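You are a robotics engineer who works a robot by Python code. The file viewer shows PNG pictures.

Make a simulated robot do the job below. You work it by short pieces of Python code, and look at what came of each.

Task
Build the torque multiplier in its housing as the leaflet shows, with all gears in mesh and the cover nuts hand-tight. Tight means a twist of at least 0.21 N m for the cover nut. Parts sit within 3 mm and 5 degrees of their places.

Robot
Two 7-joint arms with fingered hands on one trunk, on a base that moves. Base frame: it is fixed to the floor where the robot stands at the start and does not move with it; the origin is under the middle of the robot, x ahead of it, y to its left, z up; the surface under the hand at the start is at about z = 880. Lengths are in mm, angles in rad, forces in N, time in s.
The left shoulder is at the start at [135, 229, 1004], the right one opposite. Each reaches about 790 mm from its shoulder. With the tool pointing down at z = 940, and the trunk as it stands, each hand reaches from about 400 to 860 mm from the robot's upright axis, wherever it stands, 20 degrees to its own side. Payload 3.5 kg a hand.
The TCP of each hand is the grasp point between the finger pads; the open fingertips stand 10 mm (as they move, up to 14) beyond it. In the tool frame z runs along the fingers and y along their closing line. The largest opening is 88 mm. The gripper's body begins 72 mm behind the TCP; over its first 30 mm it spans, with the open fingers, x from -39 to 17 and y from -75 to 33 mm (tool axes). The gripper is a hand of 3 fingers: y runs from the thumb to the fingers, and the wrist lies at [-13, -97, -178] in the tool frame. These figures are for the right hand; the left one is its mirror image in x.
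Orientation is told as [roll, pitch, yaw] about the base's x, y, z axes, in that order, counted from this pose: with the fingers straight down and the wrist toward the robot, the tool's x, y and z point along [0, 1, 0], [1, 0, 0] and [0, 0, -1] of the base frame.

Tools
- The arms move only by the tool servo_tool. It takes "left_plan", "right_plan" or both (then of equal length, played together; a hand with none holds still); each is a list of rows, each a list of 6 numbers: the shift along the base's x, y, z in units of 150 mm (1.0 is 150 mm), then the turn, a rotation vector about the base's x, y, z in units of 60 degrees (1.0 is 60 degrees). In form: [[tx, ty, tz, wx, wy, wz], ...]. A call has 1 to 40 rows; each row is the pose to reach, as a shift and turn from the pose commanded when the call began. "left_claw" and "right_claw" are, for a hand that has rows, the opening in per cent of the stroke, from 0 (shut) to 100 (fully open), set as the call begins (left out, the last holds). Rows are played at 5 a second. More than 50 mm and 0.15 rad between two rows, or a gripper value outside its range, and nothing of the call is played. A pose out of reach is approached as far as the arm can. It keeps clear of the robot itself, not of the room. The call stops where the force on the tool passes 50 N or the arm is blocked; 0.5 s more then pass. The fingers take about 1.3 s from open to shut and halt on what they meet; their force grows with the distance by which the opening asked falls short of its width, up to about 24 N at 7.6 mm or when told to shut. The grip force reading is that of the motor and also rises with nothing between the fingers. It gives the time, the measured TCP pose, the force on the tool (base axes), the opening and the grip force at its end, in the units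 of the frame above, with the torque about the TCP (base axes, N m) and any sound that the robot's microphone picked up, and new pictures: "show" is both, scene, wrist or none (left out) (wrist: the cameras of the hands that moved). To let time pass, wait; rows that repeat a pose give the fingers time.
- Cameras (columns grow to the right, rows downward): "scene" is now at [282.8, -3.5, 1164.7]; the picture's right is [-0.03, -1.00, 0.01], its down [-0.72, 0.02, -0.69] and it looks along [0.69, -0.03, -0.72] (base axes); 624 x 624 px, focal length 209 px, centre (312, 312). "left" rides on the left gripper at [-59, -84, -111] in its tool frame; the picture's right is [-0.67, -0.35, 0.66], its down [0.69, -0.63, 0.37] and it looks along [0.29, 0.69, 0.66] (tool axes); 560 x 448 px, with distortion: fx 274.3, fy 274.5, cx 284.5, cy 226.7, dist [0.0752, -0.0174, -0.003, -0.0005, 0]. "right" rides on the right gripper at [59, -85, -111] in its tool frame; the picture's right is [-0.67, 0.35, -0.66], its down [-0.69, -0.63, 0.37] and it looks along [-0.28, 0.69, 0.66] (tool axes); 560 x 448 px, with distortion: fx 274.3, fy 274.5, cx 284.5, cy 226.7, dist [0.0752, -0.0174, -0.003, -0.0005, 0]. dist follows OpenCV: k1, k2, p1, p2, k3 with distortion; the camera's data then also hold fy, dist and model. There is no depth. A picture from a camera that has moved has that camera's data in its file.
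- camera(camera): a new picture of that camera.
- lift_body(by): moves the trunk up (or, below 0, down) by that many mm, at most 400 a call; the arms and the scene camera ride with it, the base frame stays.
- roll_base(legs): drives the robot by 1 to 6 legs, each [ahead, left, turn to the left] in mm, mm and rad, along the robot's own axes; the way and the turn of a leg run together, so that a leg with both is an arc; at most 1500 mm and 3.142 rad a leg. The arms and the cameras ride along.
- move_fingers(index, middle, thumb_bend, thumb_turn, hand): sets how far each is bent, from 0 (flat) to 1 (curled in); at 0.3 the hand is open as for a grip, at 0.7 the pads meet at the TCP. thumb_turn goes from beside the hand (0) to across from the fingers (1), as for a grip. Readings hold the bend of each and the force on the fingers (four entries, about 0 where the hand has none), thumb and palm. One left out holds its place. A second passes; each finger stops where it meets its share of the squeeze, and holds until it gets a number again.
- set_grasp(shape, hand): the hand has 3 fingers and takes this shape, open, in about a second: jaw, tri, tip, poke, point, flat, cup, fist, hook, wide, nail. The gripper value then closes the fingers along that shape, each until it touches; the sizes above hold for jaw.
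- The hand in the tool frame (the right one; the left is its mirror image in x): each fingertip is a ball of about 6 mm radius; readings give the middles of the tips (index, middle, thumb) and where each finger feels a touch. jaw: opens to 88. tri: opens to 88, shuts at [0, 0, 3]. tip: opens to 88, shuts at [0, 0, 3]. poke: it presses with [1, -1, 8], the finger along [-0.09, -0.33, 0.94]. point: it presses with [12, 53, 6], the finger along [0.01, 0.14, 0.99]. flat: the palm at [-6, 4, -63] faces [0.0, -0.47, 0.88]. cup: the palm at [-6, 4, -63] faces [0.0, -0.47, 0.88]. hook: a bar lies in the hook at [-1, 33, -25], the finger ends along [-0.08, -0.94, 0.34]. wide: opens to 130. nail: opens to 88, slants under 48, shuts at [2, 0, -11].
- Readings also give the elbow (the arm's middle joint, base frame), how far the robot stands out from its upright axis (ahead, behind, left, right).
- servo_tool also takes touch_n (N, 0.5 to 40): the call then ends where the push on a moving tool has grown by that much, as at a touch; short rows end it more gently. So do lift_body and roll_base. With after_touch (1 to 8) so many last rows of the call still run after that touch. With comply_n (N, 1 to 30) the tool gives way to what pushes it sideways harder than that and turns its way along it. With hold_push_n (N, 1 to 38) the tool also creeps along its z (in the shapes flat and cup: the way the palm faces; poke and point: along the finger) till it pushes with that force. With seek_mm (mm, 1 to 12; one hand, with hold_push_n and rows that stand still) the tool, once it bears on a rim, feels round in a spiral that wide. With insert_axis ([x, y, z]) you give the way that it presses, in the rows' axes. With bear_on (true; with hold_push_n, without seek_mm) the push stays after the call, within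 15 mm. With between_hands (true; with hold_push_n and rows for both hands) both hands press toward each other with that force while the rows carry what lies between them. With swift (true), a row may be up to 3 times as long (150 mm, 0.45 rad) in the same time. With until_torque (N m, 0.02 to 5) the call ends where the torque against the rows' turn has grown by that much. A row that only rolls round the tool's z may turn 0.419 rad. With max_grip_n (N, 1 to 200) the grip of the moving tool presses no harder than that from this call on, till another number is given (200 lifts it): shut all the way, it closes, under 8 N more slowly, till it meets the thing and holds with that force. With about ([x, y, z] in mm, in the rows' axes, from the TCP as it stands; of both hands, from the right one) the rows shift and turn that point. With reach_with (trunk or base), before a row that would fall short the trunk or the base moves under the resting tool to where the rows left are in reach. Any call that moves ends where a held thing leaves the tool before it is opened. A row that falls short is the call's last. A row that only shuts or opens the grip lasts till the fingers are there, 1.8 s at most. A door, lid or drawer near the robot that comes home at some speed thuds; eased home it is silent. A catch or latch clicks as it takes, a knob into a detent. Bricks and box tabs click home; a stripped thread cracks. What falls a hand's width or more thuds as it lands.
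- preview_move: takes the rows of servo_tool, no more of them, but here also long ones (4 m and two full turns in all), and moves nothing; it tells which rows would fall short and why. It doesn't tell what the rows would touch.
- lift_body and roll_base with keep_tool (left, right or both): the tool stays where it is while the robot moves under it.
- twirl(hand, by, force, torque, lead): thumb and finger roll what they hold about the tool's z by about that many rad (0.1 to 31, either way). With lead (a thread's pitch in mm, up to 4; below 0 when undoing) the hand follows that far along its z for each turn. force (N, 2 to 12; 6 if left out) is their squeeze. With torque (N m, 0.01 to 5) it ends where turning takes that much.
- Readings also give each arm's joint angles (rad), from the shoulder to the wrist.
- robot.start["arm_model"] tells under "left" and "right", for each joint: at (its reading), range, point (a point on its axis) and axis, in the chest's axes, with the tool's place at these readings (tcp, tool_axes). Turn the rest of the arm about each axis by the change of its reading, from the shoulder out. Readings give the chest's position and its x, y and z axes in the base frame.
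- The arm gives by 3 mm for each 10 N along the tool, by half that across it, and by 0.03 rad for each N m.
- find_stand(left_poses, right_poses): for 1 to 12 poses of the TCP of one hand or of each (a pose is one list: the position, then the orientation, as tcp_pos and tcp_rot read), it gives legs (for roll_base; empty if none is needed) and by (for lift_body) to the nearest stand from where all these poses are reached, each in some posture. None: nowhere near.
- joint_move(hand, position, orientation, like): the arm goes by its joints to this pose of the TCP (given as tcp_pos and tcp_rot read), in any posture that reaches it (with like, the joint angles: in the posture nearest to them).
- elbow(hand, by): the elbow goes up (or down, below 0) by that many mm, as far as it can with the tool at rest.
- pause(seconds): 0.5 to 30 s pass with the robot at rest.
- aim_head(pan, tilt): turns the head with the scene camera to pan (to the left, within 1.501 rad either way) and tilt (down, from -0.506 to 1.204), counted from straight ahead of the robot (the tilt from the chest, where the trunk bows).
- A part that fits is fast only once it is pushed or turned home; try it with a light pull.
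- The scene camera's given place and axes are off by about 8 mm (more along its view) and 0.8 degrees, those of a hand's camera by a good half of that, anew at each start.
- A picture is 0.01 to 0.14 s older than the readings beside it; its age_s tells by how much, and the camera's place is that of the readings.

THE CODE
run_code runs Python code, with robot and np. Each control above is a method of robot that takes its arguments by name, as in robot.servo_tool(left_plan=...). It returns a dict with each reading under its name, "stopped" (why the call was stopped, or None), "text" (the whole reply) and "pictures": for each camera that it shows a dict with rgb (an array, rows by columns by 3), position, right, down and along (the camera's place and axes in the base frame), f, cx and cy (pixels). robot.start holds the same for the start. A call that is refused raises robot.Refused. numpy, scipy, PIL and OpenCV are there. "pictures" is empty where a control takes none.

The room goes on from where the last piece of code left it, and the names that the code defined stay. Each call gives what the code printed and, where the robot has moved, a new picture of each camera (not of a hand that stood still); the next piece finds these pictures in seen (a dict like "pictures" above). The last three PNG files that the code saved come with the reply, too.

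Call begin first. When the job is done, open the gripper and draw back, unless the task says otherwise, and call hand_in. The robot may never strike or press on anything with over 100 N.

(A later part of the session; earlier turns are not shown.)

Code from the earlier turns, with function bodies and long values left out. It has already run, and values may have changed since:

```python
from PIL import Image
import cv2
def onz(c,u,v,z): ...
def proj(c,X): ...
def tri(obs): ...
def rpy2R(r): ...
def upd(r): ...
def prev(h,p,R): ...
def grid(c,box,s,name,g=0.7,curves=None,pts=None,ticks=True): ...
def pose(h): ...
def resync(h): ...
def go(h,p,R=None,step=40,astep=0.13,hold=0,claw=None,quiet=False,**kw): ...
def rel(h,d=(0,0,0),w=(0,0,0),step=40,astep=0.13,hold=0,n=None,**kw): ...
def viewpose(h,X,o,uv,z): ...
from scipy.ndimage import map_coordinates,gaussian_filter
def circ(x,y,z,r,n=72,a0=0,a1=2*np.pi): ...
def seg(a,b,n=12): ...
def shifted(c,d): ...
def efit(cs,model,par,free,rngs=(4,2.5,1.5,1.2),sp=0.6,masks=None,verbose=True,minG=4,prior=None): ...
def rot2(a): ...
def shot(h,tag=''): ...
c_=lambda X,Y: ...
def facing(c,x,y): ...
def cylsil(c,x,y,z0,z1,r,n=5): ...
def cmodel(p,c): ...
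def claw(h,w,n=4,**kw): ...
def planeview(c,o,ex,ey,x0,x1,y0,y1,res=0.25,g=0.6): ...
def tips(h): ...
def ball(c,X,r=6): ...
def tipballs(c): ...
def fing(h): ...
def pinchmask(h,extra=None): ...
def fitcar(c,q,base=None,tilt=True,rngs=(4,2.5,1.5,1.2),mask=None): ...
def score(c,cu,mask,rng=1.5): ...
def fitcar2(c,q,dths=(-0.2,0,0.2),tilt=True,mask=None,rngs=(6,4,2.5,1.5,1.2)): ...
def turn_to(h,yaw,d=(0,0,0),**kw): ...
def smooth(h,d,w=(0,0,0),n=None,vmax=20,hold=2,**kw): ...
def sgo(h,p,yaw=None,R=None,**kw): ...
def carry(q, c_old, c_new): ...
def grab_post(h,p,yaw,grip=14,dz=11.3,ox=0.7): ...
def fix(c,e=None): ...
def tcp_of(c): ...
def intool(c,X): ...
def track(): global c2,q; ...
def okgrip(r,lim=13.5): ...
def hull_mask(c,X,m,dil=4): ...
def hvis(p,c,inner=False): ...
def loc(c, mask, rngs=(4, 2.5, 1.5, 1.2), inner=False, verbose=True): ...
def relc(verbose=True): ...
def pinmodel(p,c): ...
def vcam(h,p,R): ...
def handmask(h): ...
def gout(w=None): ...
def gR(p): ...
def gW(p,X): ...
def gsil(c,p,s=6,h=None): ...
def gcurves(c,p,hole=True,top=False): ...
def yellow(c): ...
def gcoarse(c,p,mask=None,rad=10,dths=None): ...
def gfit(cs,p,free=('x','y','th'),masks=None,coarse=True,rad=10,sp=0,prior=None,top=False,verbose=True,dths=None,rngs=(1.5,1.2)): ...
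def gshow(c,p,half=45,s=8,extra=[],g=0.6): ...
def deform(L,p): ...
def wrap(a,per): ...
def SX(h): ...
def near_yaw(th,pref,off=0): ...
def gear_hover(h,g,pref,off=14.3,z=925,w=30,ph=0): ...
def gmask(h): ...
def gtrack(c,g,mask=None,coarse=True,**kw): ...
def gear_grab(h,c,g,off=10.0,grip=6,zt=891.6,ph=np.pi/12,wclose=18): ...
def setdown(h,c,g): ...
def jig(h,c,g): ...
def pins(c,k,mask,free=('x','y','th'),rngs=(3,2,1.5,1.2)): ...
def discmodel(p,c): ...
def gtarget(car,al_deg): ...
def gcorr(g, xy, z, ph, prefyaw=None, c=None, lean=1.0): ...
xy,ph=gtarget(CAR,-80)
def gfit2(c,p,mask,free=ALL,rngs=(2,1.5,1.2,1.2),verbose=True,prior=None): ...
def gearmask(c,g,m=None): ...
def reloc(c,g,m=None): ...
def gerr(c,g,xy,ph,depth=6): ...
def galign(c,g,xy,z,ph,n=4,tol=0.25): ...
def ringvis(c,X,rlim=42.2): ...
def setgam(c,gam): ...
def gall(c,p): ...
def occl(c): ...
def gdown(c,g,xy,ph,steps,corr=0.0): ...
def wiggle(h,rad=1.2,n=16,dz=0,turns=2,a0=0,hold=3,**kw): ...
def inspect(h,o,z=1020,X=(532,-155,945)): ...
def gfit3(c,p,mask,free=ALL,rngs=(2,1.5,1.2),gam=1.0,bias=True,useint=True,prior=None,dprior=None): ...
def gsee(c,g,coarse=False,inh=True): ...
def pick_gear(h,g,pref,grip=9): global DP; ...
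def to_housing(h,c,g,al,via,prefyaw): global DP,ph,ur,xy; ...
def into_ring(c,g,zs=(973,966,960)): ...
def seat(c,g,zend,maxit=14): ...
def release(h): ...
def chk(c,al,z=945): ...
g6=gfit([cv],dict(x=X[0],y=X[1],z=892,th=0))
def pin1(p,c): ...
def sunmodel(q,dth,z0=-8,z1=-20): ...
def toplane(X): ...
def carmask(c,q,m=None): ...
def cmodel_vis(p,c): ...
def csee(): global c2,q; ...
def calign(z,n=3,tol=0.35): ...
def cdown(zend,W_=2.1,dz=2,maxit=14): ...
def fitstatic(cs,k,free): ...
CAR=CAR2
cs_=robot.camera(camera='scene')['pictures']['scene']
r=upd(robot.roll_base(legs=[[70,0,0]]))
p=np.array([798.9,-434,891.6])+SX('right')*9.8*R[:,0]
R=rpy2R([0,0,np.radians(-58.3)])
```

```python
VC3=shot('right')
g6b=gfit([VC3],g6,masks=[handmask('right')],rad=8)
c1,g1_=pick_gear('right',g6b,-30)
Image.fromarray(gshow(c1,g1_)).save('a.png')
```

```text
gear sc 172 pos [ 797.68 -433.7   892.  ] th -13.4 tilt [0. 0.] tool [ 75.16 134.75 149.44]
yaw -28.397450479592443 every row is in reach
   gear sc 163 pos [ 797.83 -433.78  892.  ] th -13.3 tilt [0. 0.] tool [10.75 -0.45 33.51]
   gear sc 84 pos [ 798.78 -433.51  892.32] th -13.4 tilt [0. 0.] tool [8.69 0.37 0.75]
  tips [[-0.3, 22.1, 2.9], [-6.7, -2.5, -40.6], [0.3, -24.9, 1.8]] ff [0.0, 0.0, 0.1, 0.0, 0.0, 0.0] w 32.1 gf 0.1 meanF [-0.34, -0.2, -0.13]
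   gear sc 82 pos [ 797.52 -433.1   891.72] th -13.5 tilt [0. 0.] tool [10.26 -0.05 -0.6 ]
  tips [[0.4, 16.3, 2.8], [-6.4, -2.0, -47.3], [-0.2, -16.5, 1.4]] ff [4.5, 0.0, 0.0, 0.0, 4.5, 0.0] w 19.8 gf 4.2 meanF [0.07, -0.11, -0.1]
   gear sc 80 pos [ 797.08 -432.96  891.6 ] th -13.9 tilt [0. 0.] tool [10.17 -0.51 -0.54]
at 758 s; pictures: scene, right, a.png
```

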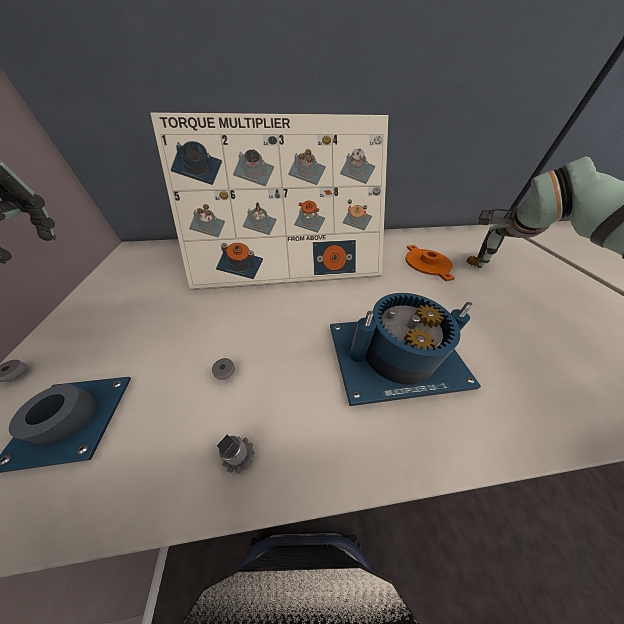

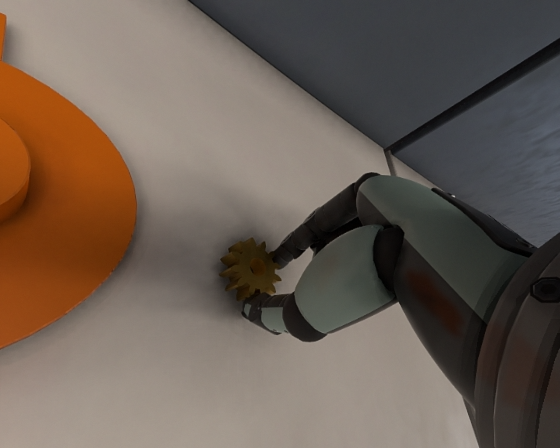

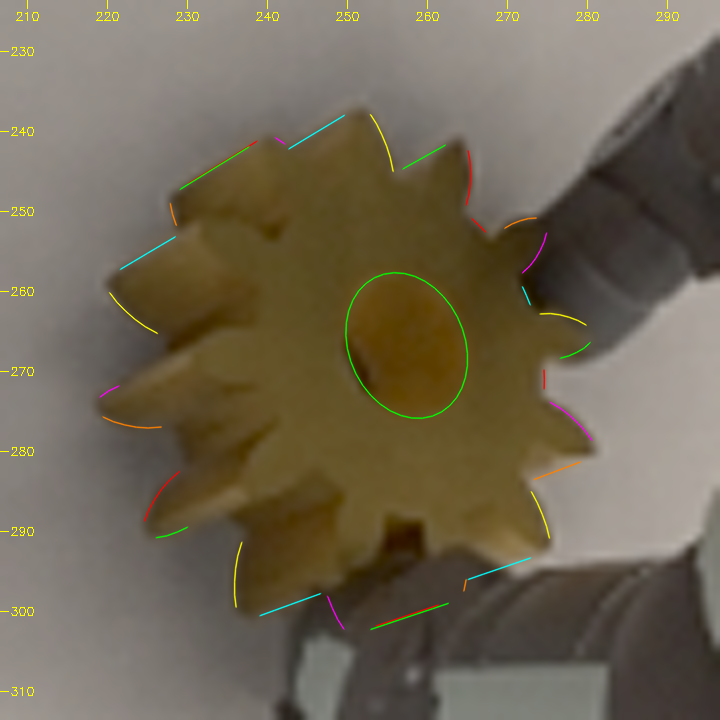

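```python
smooth('right',[0,0,12],vmax=6,quiet=True); c,g=gsee(c1,g1_,True,False); fing('right'); print(g['z'],np.degrees([g['tx'],g['ty']]),g['dist'])
print(prev('right',[545,-137,965],[0.18,0,-0.65])[:300])
c,g=to_housing('right',c,g,55,[600,-260,1025,-35],-38)
Image.fromarray(gshow(c,g,70,6,[circ(*xy,964.4,4.6)])).save('a.png')
```

```text
tips [[0.4, 16.3, 2.8], [-6.4, -2.0, -47.3], [-0.2, -16.5, 1.4]] ff [4.5, 0.0, 0.1, 0.1, 4.5, 0.0] w 19.8 gf 4.1 meanF [0.0, -0.42, -0.24]
903.4359557508774 [-5.32  2.03] 152.3937448233651
every row is in reach
right fingertips at the last pose, as now bent (base frame): [[558.0, -145.0, 962.0], [534.0, -147.0, 1010.0], [532.0, -126.0, 963.0]]
[ 549.37 -130.27] 60.089435210247906
[  9.88   0.79 -45.77] every row is in reach
  tips [[0.1, 16.3, 3.4], [-7.3, -1.6, -48.9], [0.9, -15.8, 2.7]] ff [9.1, 0.0, 0.0, 0.0, 9.2, 0.0] w 20.3 gf 9.2 meanF [-0.36, 0.02, -0.6]
  err xy [ 1.16 -0.46] ztop 987.93 ph -2.6 tilt [0.5 2.6] | tool [11.05  0.32  0.77] n 162 0.13 dl 0.17 F [-0.36, 0.02, -0.6] ff 9.1 9.2
  err xy [-0.81 -0.31] ztop 981.51 ph 3.3 tilt [-1.1  0.2] | tool [10.12 -0.16  1.1 ] n 170 0.11 dl 0.17 F [0.0, -0.23, -0.74] ff 9.3 9.1
  err xy [0.28 0.22] ztop 982.08 ph -1.3 tilt [ 0.3 -0. ] | tool [10.56 -0.29  0.72] n 171 0.14 dl 0.13 F [0.22, -0.26, -0.59] ff 9.0 9.2
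at 771 s; pictures: scene, right, a.png
```

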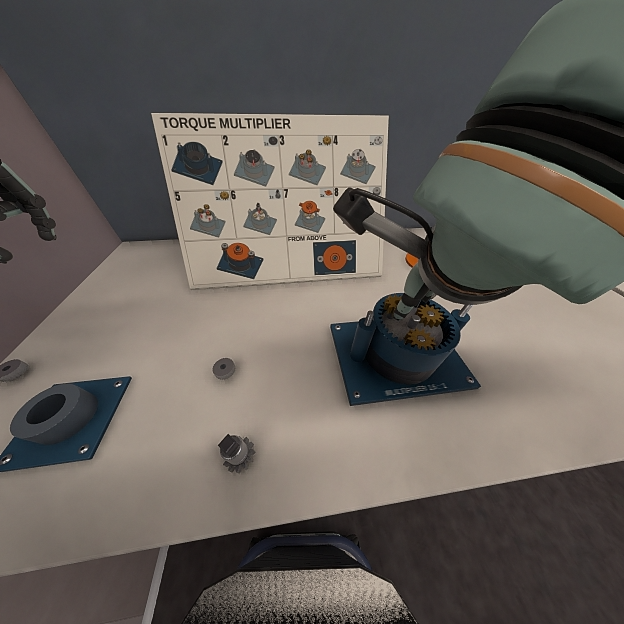

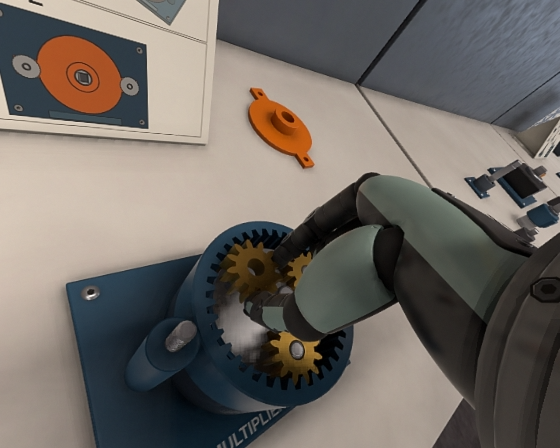

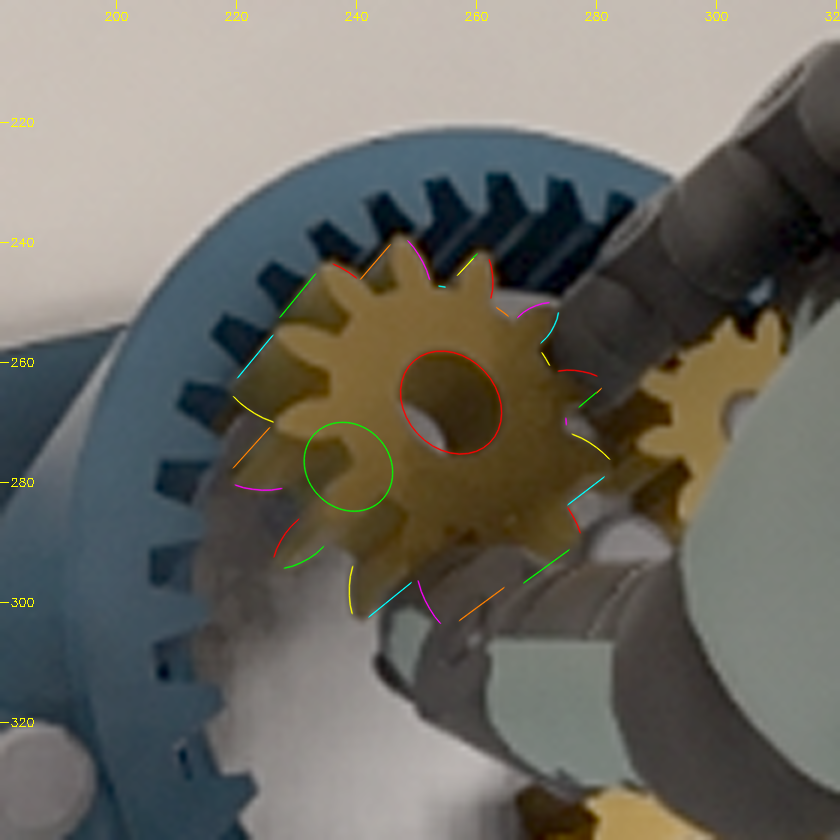

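```python
print(g['dist']); DP=(152.6,0.3)
c,g,good=into_ring(c,g,zs=(978.0,)); print(good)
Image.fromarray(gshow(c,g,70,6,[circ(*xy,964.4,4.6)])).save('a.png')
```

```text
152.33717677062904
  err xy [ 0.67 -0.55] ztop 977.75 ph -1.3 tilt [0.3 0.1] | tool [10.5  -0.15  0.88] n 163 0.12 dl 0.16 F [-0.02, -0.01, -0.58] ff 9.3 9.2
  err xy [-0.7   0.12] ztop 977.73 ph -0.0 tilt [ 0.  -0.2] | tool [10.51 -0.17  0.89] n 158 0.13 dl 0.12 F [-0.01, 0.27, -0.65] ff 9.2 9.2
  err xy [0.08 0.61] ztop 977.52 ph 0.0 tilt [-0.1 -0.4] | tool [10.49 -0.11  0.96] n 158 0.12 dl 0.07 F [0.4, -0.11, -0.66] ff 9.2 9.3
  err xy [0.26 0.19] ztop 976.86 ph 0.0 tilt [-0.1 -0.3] | tool [10.47 -0.1   0.97] n 161 0.15 dl 0.03 F [0.14, -0.09, -0.2] ff 9.2 9.2
True
at 775 s; pictures: scene, right, a.png
```

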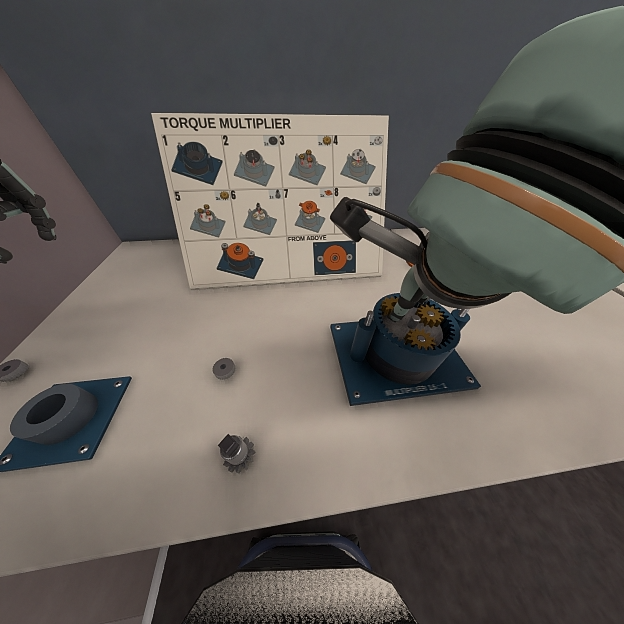

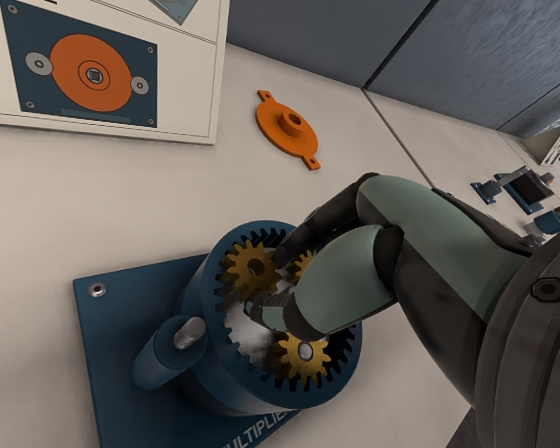

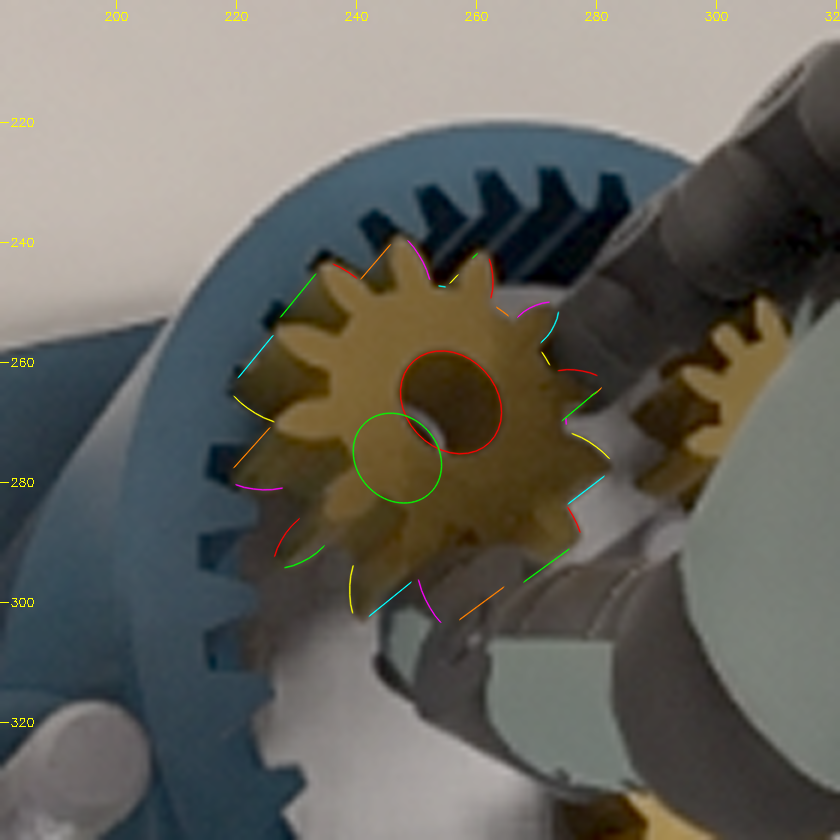

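```python
c,g,good=seat(c,g,966.2); print(good)
Image.fromarray(gshow(c,g,70,6,[circ(*xy,964.4,4.6)])).save('a.png')
```

```text
err xy [ 0.4  -0.31] ztop 975.78 ph 0.3 tilt [ 0.2 -0.2] | tool [10.43 -0.13  0.97] n 159 0.14 dl 0.1 F [0.02, 0.3, -0.32] ff 9.2 9.4
  err xy [ 0.43 -0.49] ztop 973.96 ph 0.4 tilt [ 1.2 -1.3] | tool [10.42 -0.23  0.91] n 147 0.11 dl 0.12 F [-0.71, 0.35, -0.26] ff 9.0 9.9
  err xy [0.32 0.08] ztop 971.97 ph -0.9 tilt [ 0.7 -1.3] | tool [10.86 -0.37  1.14] n 153 0.11 dl 0.19 F [-0.42, 0.08, -0.24] ff 9.1 10.0
  err xy [0.22 0.22] ztop 970.12 ph -0.9 tilt [-0.2 -0.6] | tool [10.85 -0.45  1.18] n 148 0.11 dl 0.21 F [-0.28, 0.21, -0.39] ff 9.2 9.8
  err xy [0.21 0.39] ztop 968.26 ph -0.9 tilt [-0.2 -0.6] | tool [10.88 -0.5   1.17] n 141 0.09 dl 0.22 F [-0.18, 0.0, -0.51] ff 9.4 9.6
  err xy [0.11 0.22] ztop 966.34 ph 0.5 tilt [-1.3 -0.1] | tool [10.56 -0.64  1.2 ] n 104 0.14 dl 0.15 F [-0.46, -0.18, -0.35] ff 9.6 9.6
True
at 783 s; pictures: scene, right, a.png
```

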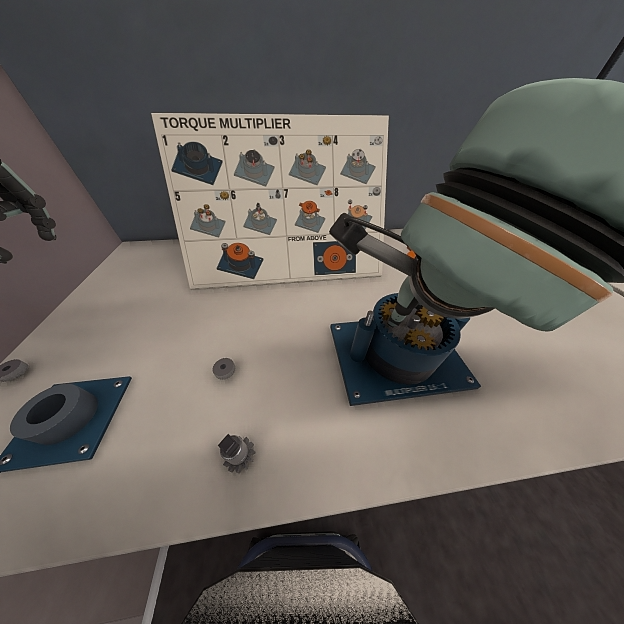

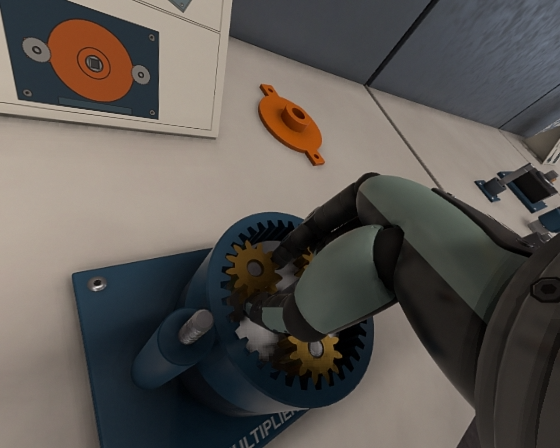

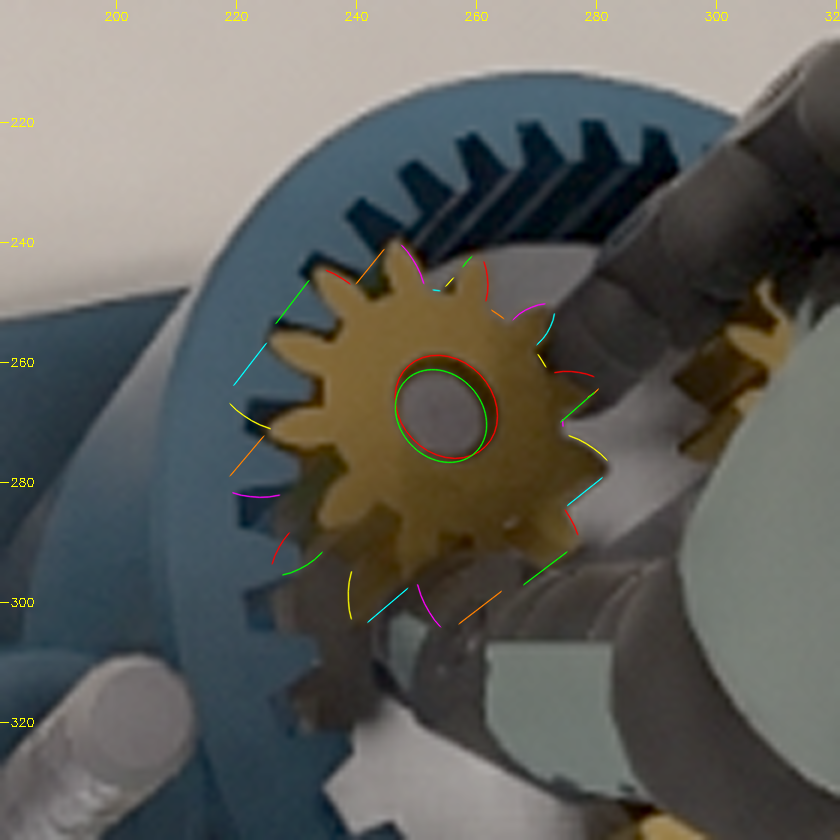

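```python
rel('right',[0,0,-0.6],hold=2,quiet=True,touch_n=2.5)
release('right'); DP=None
def chk2(c,al,z=964.5):
    x_,p_=gtarget(CAR,al); k=gfit3(c,dict(x=x_[0],y=x_[1],z=z,th=p_,tx=0,ty=0),handmask(c['hand']),free=('x','y','th'),rngs=(3,2,1.5,1.2))
    a=np.arctan2(k['y']-CAR['y'],k['x']-CAR['x']); goff=wrap(k['th']+np.pi/12-(a+np.pi),np.pi/6)
    print(al,np.round([k['x']-x_[0],k['y']-x_[1]],2),'ph',round(np.degrees(wrap(k['th']-p_,np.pi/6)),1),'al',round(np.degrees(a),1),'sun',round(np.degrees((a-goff)%(np.pi/6)),1),k['n'],round(k['res'],2)); return k
c=inspect('right',[0,0,-0.5],1025,(532,-155,960)); PL=[chk2(c,a) for a in(-65,55,175)]
cP1=c
grid(c,(60,150,240,330),5,'a.png',curves=[circ(*gtarget(CAR,a)[0],964.4,4.6) for a in(-65,55,175)]+[circ(CAR['x'],CAR['y'],969.4,5.6)])
c=inspect('right',[0,0,0.3],1025,(532,-155,960)); PL=[chk2(c,a) for a in(-65,55,175)]; cP2=c
grid(c,(60,150,240,330),5,'b.png',curves=[circ(*gtarget(CAR,a)[0],964.4,4.6) for a in(-65,55,175)]+[circ(CAR['x'],CAR['y'],969.4,5.6)])
```

```text
tips [[0.3, 20.3, 4.0], [-6.8, -3.4, -40.6], [0.4, -20.8, 1.9]] ff [0.1, 0.1, 0.0, 0.1, 0.0, 0.0] w 28.5 gf 0.1 meanF [0.03, 0.14, -0.18]
-65 [0.03 0.32] ph -0.3 al -64.5 sun 9.1 268 0.12
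55 [0.28 0.28] ph 0.5 al 55.1 sun 4.5 228 0.17
175 [-0.48  0.15] ph 0.3 al 175.0 sun 5.2 211 0.15
-65 [-0.11  0.24] ph -0.5 al -64.8 sun 8.6 245 0.15
55 [0.31 0.26] ph 0.5 al 55.0 sun 4.4 270 0.13
175 [-0.46  0.08] ph 0.3 al 175.1 sun 5.5 214 0.12
at 793 s; pictures: scene, right, a.png, b.png
```

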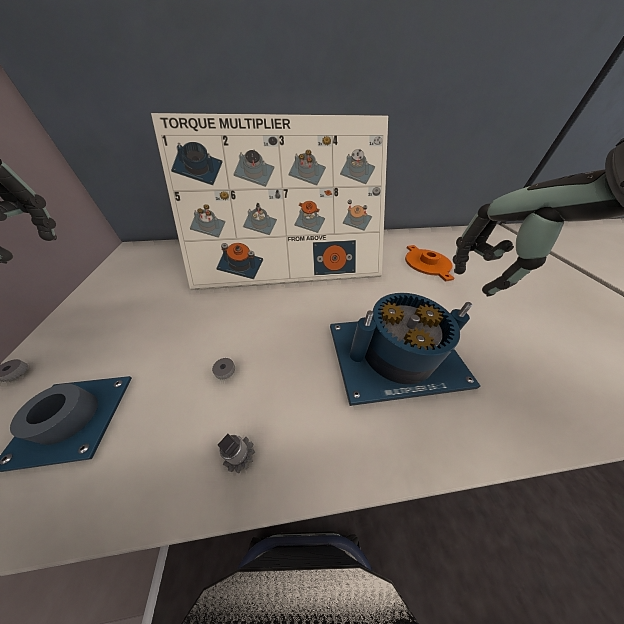

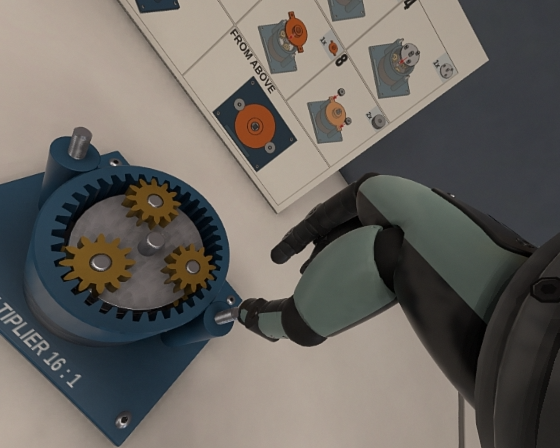

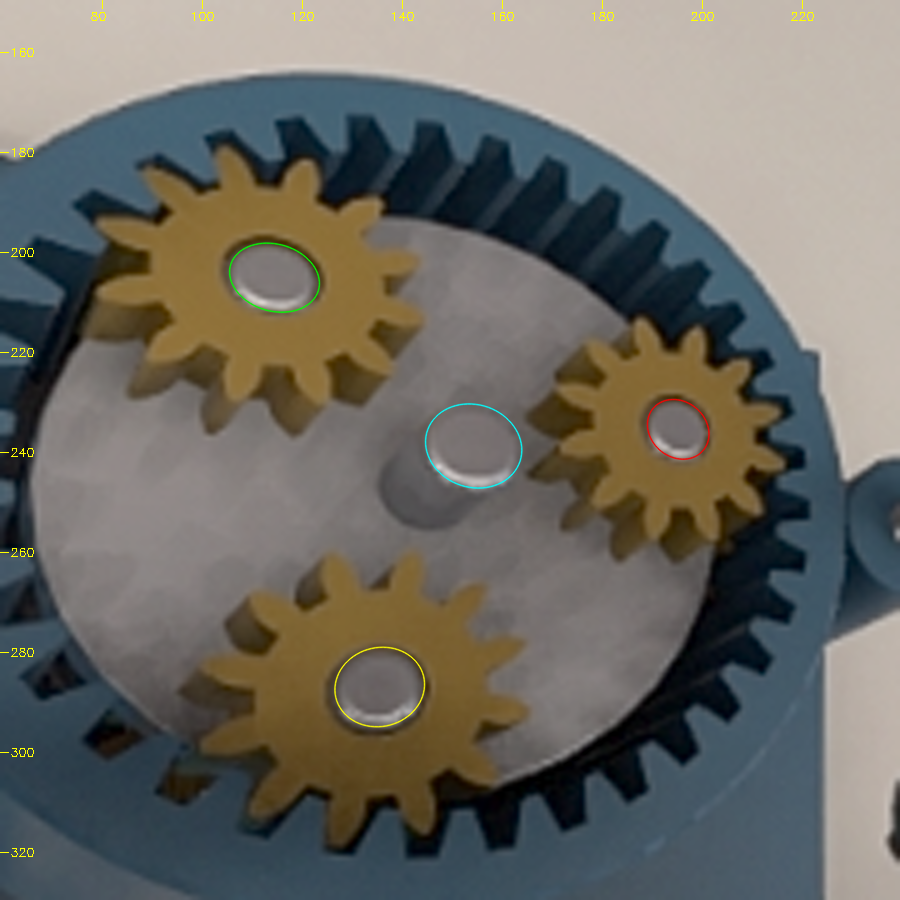

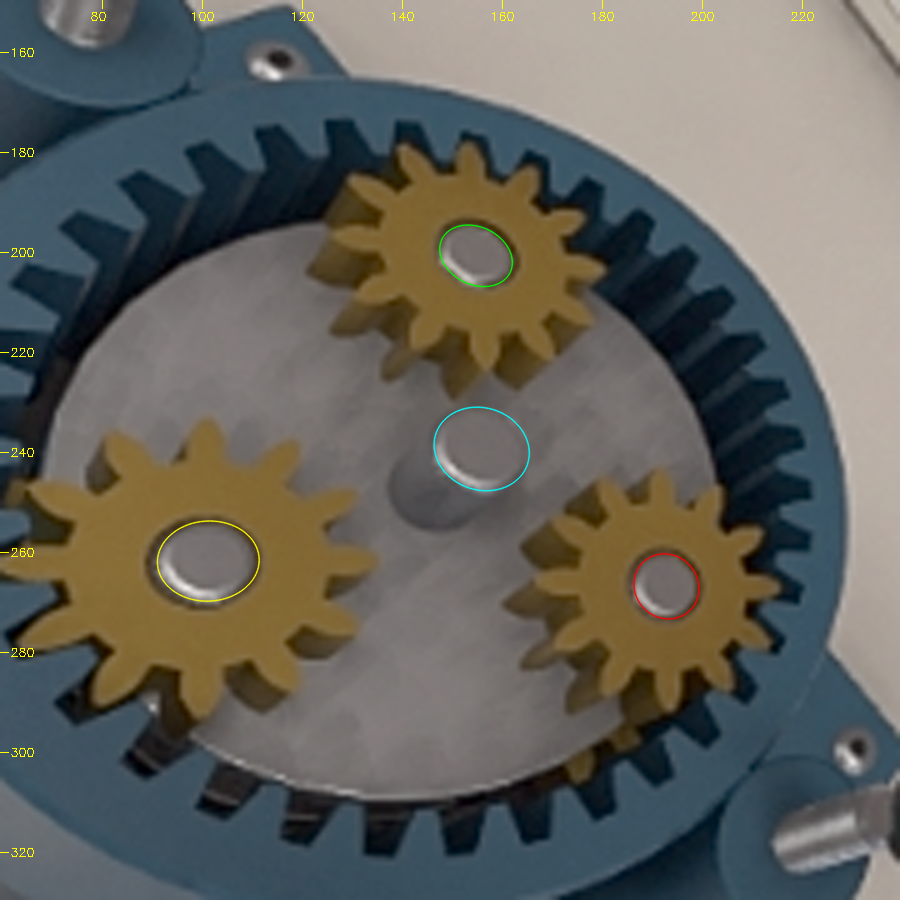

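```python
SUNPH=np.radians(6.4)
go('right',[640,-420,1060],[0,0,-0.4],quiet=True)
r=upd(robot.roll_base(legs=[[-85,0,0]])); resync('left'); resync('right'); print(r['robot x, y, heading'],pose('left')[0])
VS=[]
for yw in (-0.2,-0.9,-1.5):
    p_,R_=viewpose('left',(400,75,905),[0,0,yw],(385,265),975); t=prev('left',p_,R_).split('\n')[0][:200]; print(p_,t)
    if t.startswith('every'):
        go('left',p_,R_,hold=2,quiet=True); VS.append(shot('left'))
Image.fromarray(np.hstack([grid(c,(320,190,460,330),4,None,0.6) for c in VS])).save('a.png')
```

```text
[-14.1, -0.4, -0.003] [ 474.2  280.3 1060.9]
[394.75 106.81 975.  ] every row is in reach
[416.47 102.71 975.  ] every row is in reach
[429.24  88.57 975.  ] every row is in reach
at 802 s; pictures: scene, right, left, a.png
```

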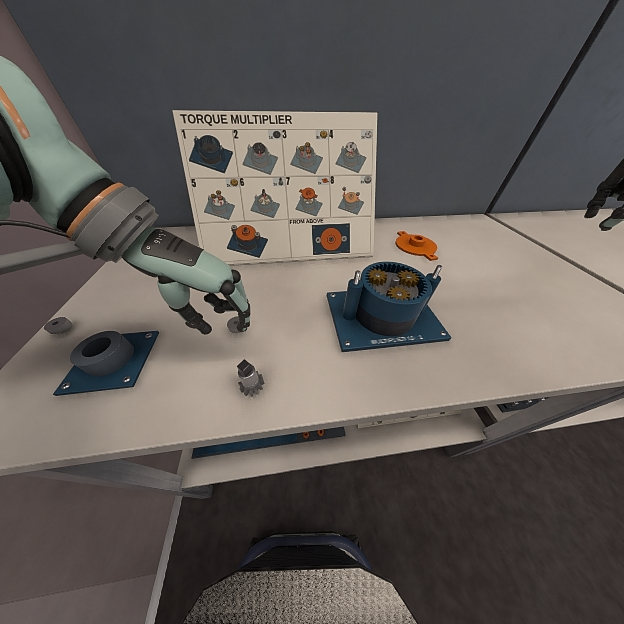

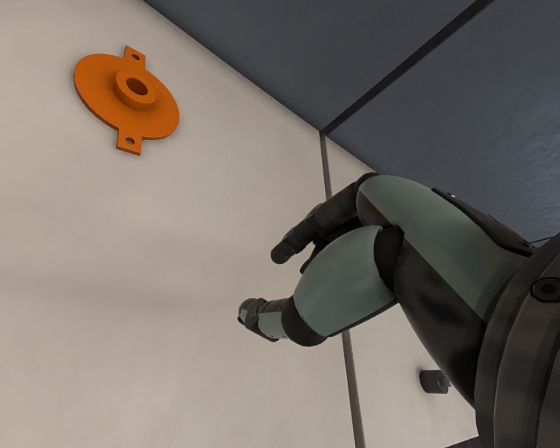

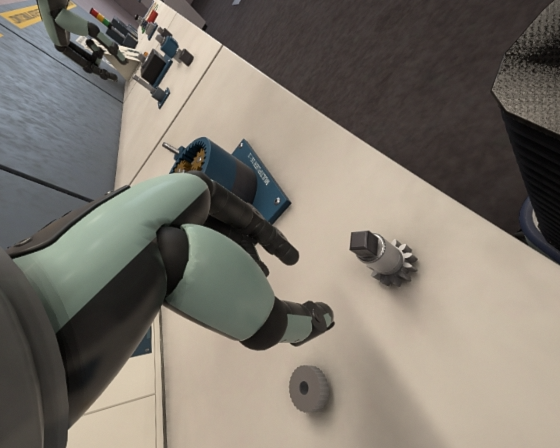

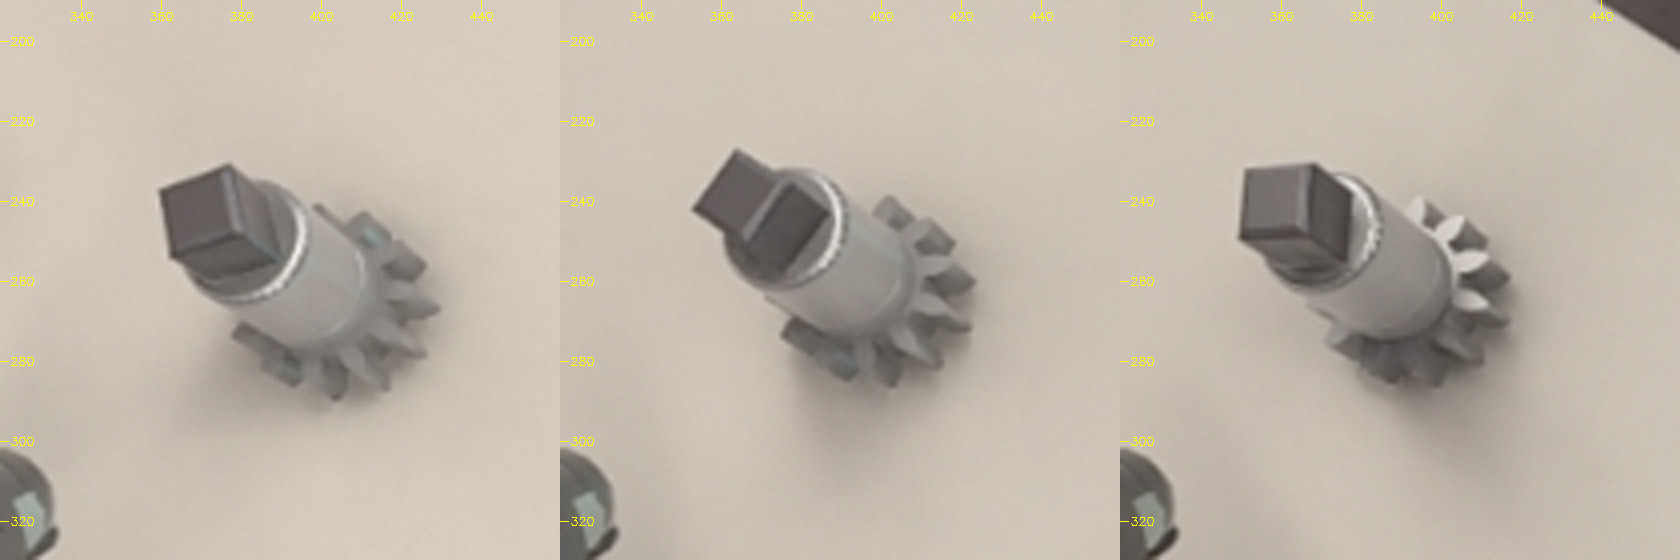

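```python
X,e=tri([(VS[0],369.5,242.2),(VS[1],365,238.6),(VS[2],358.3,240.1)]); print(X,e)
cor=[onz(VS[0],*u,X[2]) for u in((359.5,237),(377,230.7),(379.3,247),(362.3,254))]; 
for a,b in zip(cor,cor[1:]+cor[:1]): print(np.linalg.norm(a-b).round(1),np.degrees(np.arctan2(*(b-a)[1::-1])).round(1))
O=np.vstack(gout())[:,:2]; _m=np.zeros((440,440),np.uint8); cv2.fillPoly(_m,[np.round((O+22)*10*16).astype(np.int32)],255,8,4)
GSD=(cv2.distanceTransform(255-_m,cv2.DIST_L2,5)-cv2.distanceTransform(_m,cv2.DIST_L2,5))/10
def gsd(X): return map_coordinates(GSD,[(X[...,1]+22)*10,(X[...,0]+22)*10],order=1,mode='nearest')
def sh_sdf(X,p):
    z=X[...,2]; r=np.hypot(X[...,0],X[...,1]); Y=X@rot2(p['dq'])
    a=np.maximum.reduce([gsd(X),z,-z-p['h']]); b=np.maximum.reduce([r-p['rs'],z-p['hs'],-z-1]); q_=np.maximum.reduce([abs(Y[...,0])-p['w'],abs(Y[...,1])-p['w'],z-p['ht'],p['hs']-1-z])
    return np.minimum.reduce([a,b,q_])
def visruns(curves,C,sdf,tmax=70):
    out=[]; t=np.arange(0.8,tmax,0.6)
    for i,L in enumerate(curves):
        d=C-L; d/=np.linalg.norm(d,axis=1)[:,None]; v=sdf(L[:,None,:]+d[:,None,:]*t[None,:,None]).min(1)>-0.12
        for run in np.split(np.arange(len(v)),np.where(np.diff(v))[0]+1):
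            if v[run[0]] and len(run)>1: out.append((i,run))
    return out
def locC(p,c): return (np.array(c['position'])-[p['x'],p['y'],p['z']])@gR(p)
def sh_all(p,c):
    C=locC(p,c); h=p['h']; out=[]
    for k,t in enumerate(gout()):
        for fl in(t[:5],t[5:]):
            L=np.array([np.interp(np.linspace(0.5,3.6,6),np.arange(5),fl[:,a] if fl[0,0]**2+fl[0,1]**2<200 else fl[::-1,a]) for a in range(3)]).T
            out+=[L,L-[0,0,h]]
        for e in(t[4],t[5]):
            # keep a tip edge only on the outline side
            n=np.array([-e[1],e[0],0]); s=np.sign(np.cross((t[4]+t[5])/2,e)[2]); out.append(seg(e-[0,0,1.5],e-[0,0,h-1.5],5) if (C-e)@(n*s)<0 else np.zeros((2,3))+[0,0,-5])
    lc={'position':C}; a=facing(lc,0,0)
    out+=cylsil(lc,0,0,2,p['hs']-2,p['rs'],14)+[circ(0,0,p['hs'],p['rs']-p['ch'],24,a+1.6,a+2*np.pi-1.6)]
    Q=rot2(p['dq']); cs_=[np.array([sx*p['w'],sy*p['w'],0])@Q.T for sx,sy in((1,1),(-1,1),(-1,-1),(1,-1))]
    for i in range(4):
        u,v=cs_[i],cs_[(i+1)%4]; n=(u+v)/2; front=(C-n)@n>0; n2=(u+cs_[i-1])/2; front2=(C-n2)@n2>0
        out.append(seg(u+0.12*(v-u),v+0.12*(u-v),10)+[0,0,p['ht']-0.15] if not front else np.zeros((2,3))+[0,0,-5])
        out.append(seg(u+0.12*(v-u),v+0.12*(u-v),10)+[0,0,p['hs']] if front else np.zeros((2,3))+[0,0,-5])
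        out.append(seg(u*0.98+[0,0,p['hs']+1],u*0.98+[0,0,p['ht']-1],10) if front!=front2 else np.zeros((2,3))+[0,0,-5])
    return out
def vfit(cs,p,free,allf,sdf,masks=None,rngs=((3,2),(1.5,1.2)),sp=0,prior=None,verbose=False,minG=4):
    D=None
    for rg in rngs:
        V={id(c):visruns(allf(p,c),locC(p,c),lambda X:sdf(X,p)) for c in cs}; p0=dict(p)
        shape=[k for k in free if k not in('x','y','z','th','tx','ty')]
        L0={id(c):allf(p,c) for c in cs}
        def mdl(k,c):
            L=allf(dict(p0,**{s:k[s] for s in shape}),c) if shape else L0[id(c)]
            R=gR(k).T; o=np.array([k['x'],k['y'],k['z']]); return [L[i][run]@R+o for i,run in V[id(c)]]
        p,D=efit(cs,mdl,p,list(free),rngs=rg,sp=sp,masks=masks,verbose=verbose,prior=prior,minG=minG)
    p['sc']=score(shifted(cs[0],D[0]),mdl(p,cs[0]),None if masks is None else masks[0]); return p,D
def vcurves(c,p,allf,sdf):
    L=allf(p,c); return [gW(p,L[i][run]) for i,run in visruns(L,locC(p,c),lambda X:sdf(X,p))]
def vshow(c,p,allf,sdf,half=50,s=6,dz=0,extra=[]):
    u=proj(c,[p['x'],p['y'],p['z']+dz])[0]; u=np.clip(u,half,[560-half,448-half]).astype(int)
    return grid(c,(u[0]-half,u[1]-half,u[0]+half,u[1]+half),s,None,0.6,vcurves(c,p,allf,sdf)+extra)
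th0=np.arctan2(*(cor[1]-cor[0])[1::-1])
S0=dict(x=X[0],y=X[1],z=892.,th=th0,tx=0,ty=0,h=12.,rs=10.5,hs=X[2]-892-14,ht=X[2]-892,w=6.2,dq=0.,ch=0.3)
Image.fromarray(np.hstack([vshow(c,S0,sh_all,sh_sdf,dz=18,s=5) for c in VS])).save('a.png')
```

```text
[400.03  66.53 935.15] [array([0.53, 0.32]), array([-0.01,  0.96]), array([-0.97, -0.58])]
12.1 -127.0
11.2 139.1
11.5 58.0
12.2 -37.8
at 802 s; pictures: a.png
```

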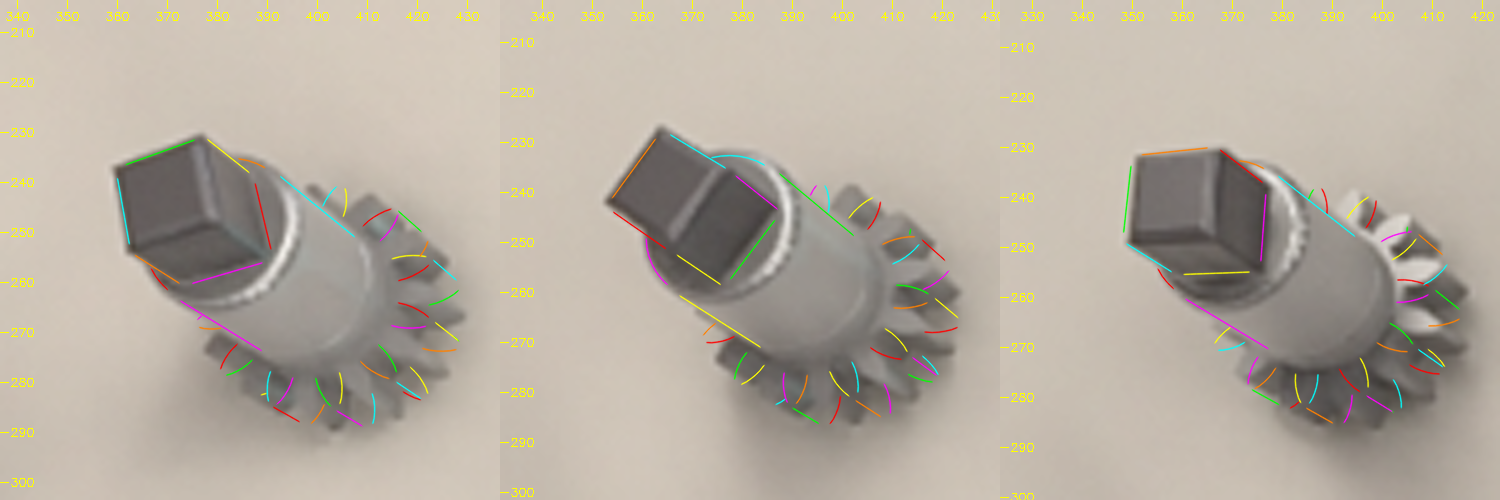

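```python
best=None
for dq in np.radians([0,7.5,15,22.5]):
    k=dict(S0,th=th0-dq,dq=dq,rs=11.,x=S0['x']-0.7,y=S0['y']-1,ht=S0['ht']+1)
    k,D=vfit(VS,k,['x','y','th','dq','ht','hs','rs','w'],sh_all,sh_sdf,sp=0.6,rngs=((3,2),(1.5,1.2)))
    print(round(np.degrees(dq)),{a:round(float(k[a]),2) for a in('x','y','ht','hs','rs','w','sc')},np.degrees([k['th'],k['dq']]))
    if best is None or k['sc']>best[0]['sc']: best=(k,D)
S1,D=best
S1,D=vfit(VS,S1,['x','y','z','h','th','dq','ht','hs','rs','w'],sh_all,sh_sdf,sp=0.6,rngs=((1.5,1.2),(1.2,1.2)),verbose=True)
Image.fromarray(np.hstack([vshow(shifted(c,D[i]),S1,sh_all,sh_sdf,dz=18,s=6,half=45) for i,c in enumerate(VS)])).save('a.png')
```

```text
Traceback (most recent call last):
  File "code123", line 46, in vfit
    p,D=efit(cs,mdl,p,list(free),rngs=rg,sp=sp,masks=masks,verbose=verbose,prior=prior,minG=minG)
        ~~~~^^^^^^^^^^^^^^^^^^^^^^^^^^^^^^^^^^^^^^^^^^^^^^^^^^^^^^^^^^^^^^^^^^^^^^^^^^^^^^^^^^^^^
  File "code14", line 46, in efit
    s=least_squares(f,x0,loss='cauchy',f_scale=1.5,max_nfev=20,diff_step=None)
  File "code14", line 40, in f
    X=np.vstack(model(p,c))[E[i][:,0].astype(int)]
                ~~~~~^^^^^
  File "code123", line 45, in mdl
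    R=gR(k).T; o=np.array([k['x'],k['y'],k['z']]); return [L[i][run]@R+o for i,run in V[id(c)]]
                                                           ~~~~^^^^^
IndexError: index 2 is out of bounds for axis 0 with size 2
at 802 s; pictures: none, as the robot has not moved
```

```python
def sh_all(p,c):
    C=locC(p,c); h=p['h']; out=[]; Z=np.zeros((2,3))+[0,0,-5]
    for k,t in enumerate(gout()):
        for fl in(t[:5],t[5:]):
            L=np.array([np.interp(np.linspace(0.5,3.6,6),np.arange(5),fl[:,a] if fl[0,0]**2+fl[0,1]**2<200 else fl[::-1,a]) for a in range(3)]).T
            out+=[L,L-[0,0,h]]
        for e in(t[4],t[5]):
            n=np.array([-e[1],e[0],0]); s=np.sign(np.cross((t[4]+t[5])/2,e)[2]); out.append(seg(e-[0,0,1.5],e-[0,0,h-1.5],5) if (C-e)@(n*s)<0 else Z)
    lc={'position':C}; a=facing(lc,0,0)
    out+=cylsil(lc,0,0,2,p['hs']-2,p['rs'],14)+[circ(0,0,p['hs'],p['rs']-p['ch'],24,a+1.6,a+2*np.pi-1.6)]
    cn=lambda dq,w:[np.array([sx*w,sy*w,0])@rot2(dq).T for sx,sy in((1,1),(-1,1),(-1,-1),(1,-1))]
    cs_=cn(p['dq'],p['w']); c0=cn(p.get('_dq',p['dq']),6.3)
    for i in range(4):
        u,v=cs_[i],cs_[(i+1)%4]; n=(c0[i]+c0[(i+1)%4])/2; front=(C-n)@n>0; n2=(c0[i]+c0[i-1])/2; front2=(C-n2)@n2>0
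        out.append(seg(u+0.12*(v-u),v+0.12*(u-v),10)+[0,0,p['ht']-0.15] if not front else Z)
        out.append(seg(u+0.12*(v-u),v+0.12*(u-v),10)+[0,0,p['hs']] if front else Z)
        out.append(seg(u*0.98+[0,0,p['hs']+1],u*0.98+[0,0,p['ht']-1],10) if front!=front2 else Z)
    return out
def vfit(cs,p,free,allf,sdf,masks=None,rngs=((3,2),(1.5,1.2)),sp=0,prior=None,verbose=False,minG=4):
    D=None
    for rg in rngs:
        p0=dict(p); p0['_dq']=p.get('dq',0)
        L0={id(c):allf(p0,c) for c in cs}; V={id(c):visruns(L0[id(c)],locC(p,c),lambda X:sdf(X,p0)) for c in cs}
        shape=[k for k in free if k not in('x','y','z','th','tx','ty')]
        def mdl(k,c):
            L=allf(dict(p0,**{s:k[s] for s in shape}),c) if shape else L0[id(c)]
            R=gR(k).T; o=np.array([k['x'],k['y'],k['z']]); return [L[i][run]@R+o for i,run in V[id(c)]]
        p,D=efit(cs,mdl,p,list(free),rngs=rg,sp=sp,masks=masks,verbose=verbose,prior=prior,minG=minG)
    p['sc']=score(shifted(cs[0],D[0]),mdl(p,cs[0]),None if masks is None else masks[0]); return p,D
best=None
for dq in np.radians([0,7.5,15,22.5]):
    k=dict(S0,th=th0-dq,dq=dq,rs=11.,x=S0['x']-0.7,y=S0['y']-1,ht=S0['ht']+1)
    k,D=vfit(VS,k,['x','y','th','dq','ht','hs','rs','w'],sh_all,sh_sdf,sp=0.6,rngs=((3,2),(1.5,1.2)))
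    print(round(np.degrees(dq)),{a:round(float(k[a]),2) for a in('x','y','ht','hs','rs','w','sc')},np.degrees([k['th'],k['dq']]))
    if best is None or k['sc']>best[0]['sc']: best=(k,D)
S1,D=best
S1,D=vfit(VS,S1,['x','y','z','h','th','dq','ht','hs','rs','w'],sh_all,sh_sdf,sp=0.6,rngs=((1.5,1.2),(1.2,1.2)),verbose=True)
Image.fromarray(np.hstack([vshow(shifted(c,D[i]),S1,sh_all,sh_sdf,dz=18,s=6,half=45) for i,c in enumerate(VS)])).save('a.png')
```

```text
0 {'x': 396.13, 'y': 66.4, 'ht': 44.3, 'hs': 27.08, 'rs': 10.63, 'w': 5.76, 'sc': 89.22} [-126.48    2.4 ]
7 {'x': 399.93, 'y': 66.18, 'ht': 41.34, 'hs': 27.33, 'rs': 10.92, 'w': 6.28, 'sc': 125.37} [-135.07    8.76]
15 {'x': 399.22, 'y': 66.7, 'ht': 43.83, 'hs': 30.27, 'rs': 10.8, 'w': 6.18, 'sc': 207.94} [-142.32   15.65]
22 {'x': 399.24, 'y': 66.69, 'ht': 43.85, 'hs': 30.28, 'rs': 10.8, 'w': 6.18, 'sc': 207.76} [-142.32   15.64]
{'x': 398.968, 'y': 66.857, 'z': 893.974, 'h': 11.965, 'th': -2.484, 'dq': 0.273, 'ht': 43.632, 'hs': 30.118, 'rs': 10.76, 'w': 6.163} med 0.179 n [279, 270, 264]
[[0.14, 0.3, -0.01], [-0.07, -0.13, 0.06], [-0.07, -2.14, -0.04]]
{'x': 399.113, 'y': 66.87, 'z': 893.779, 'h': 11.889, 'th': -2.483, 'dq': 0.268, 'ht': 43.531, 'hs': 30.353, 'rs': 10.801, 'w': 6.181} med 0.194 n [278, 270, 196]
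[[0.26, 0.31, -0.13], [0.03, -0.09, -0.0], [-0.49, -0.13, 0.13]]
at 802 s; pictures: a.png
```

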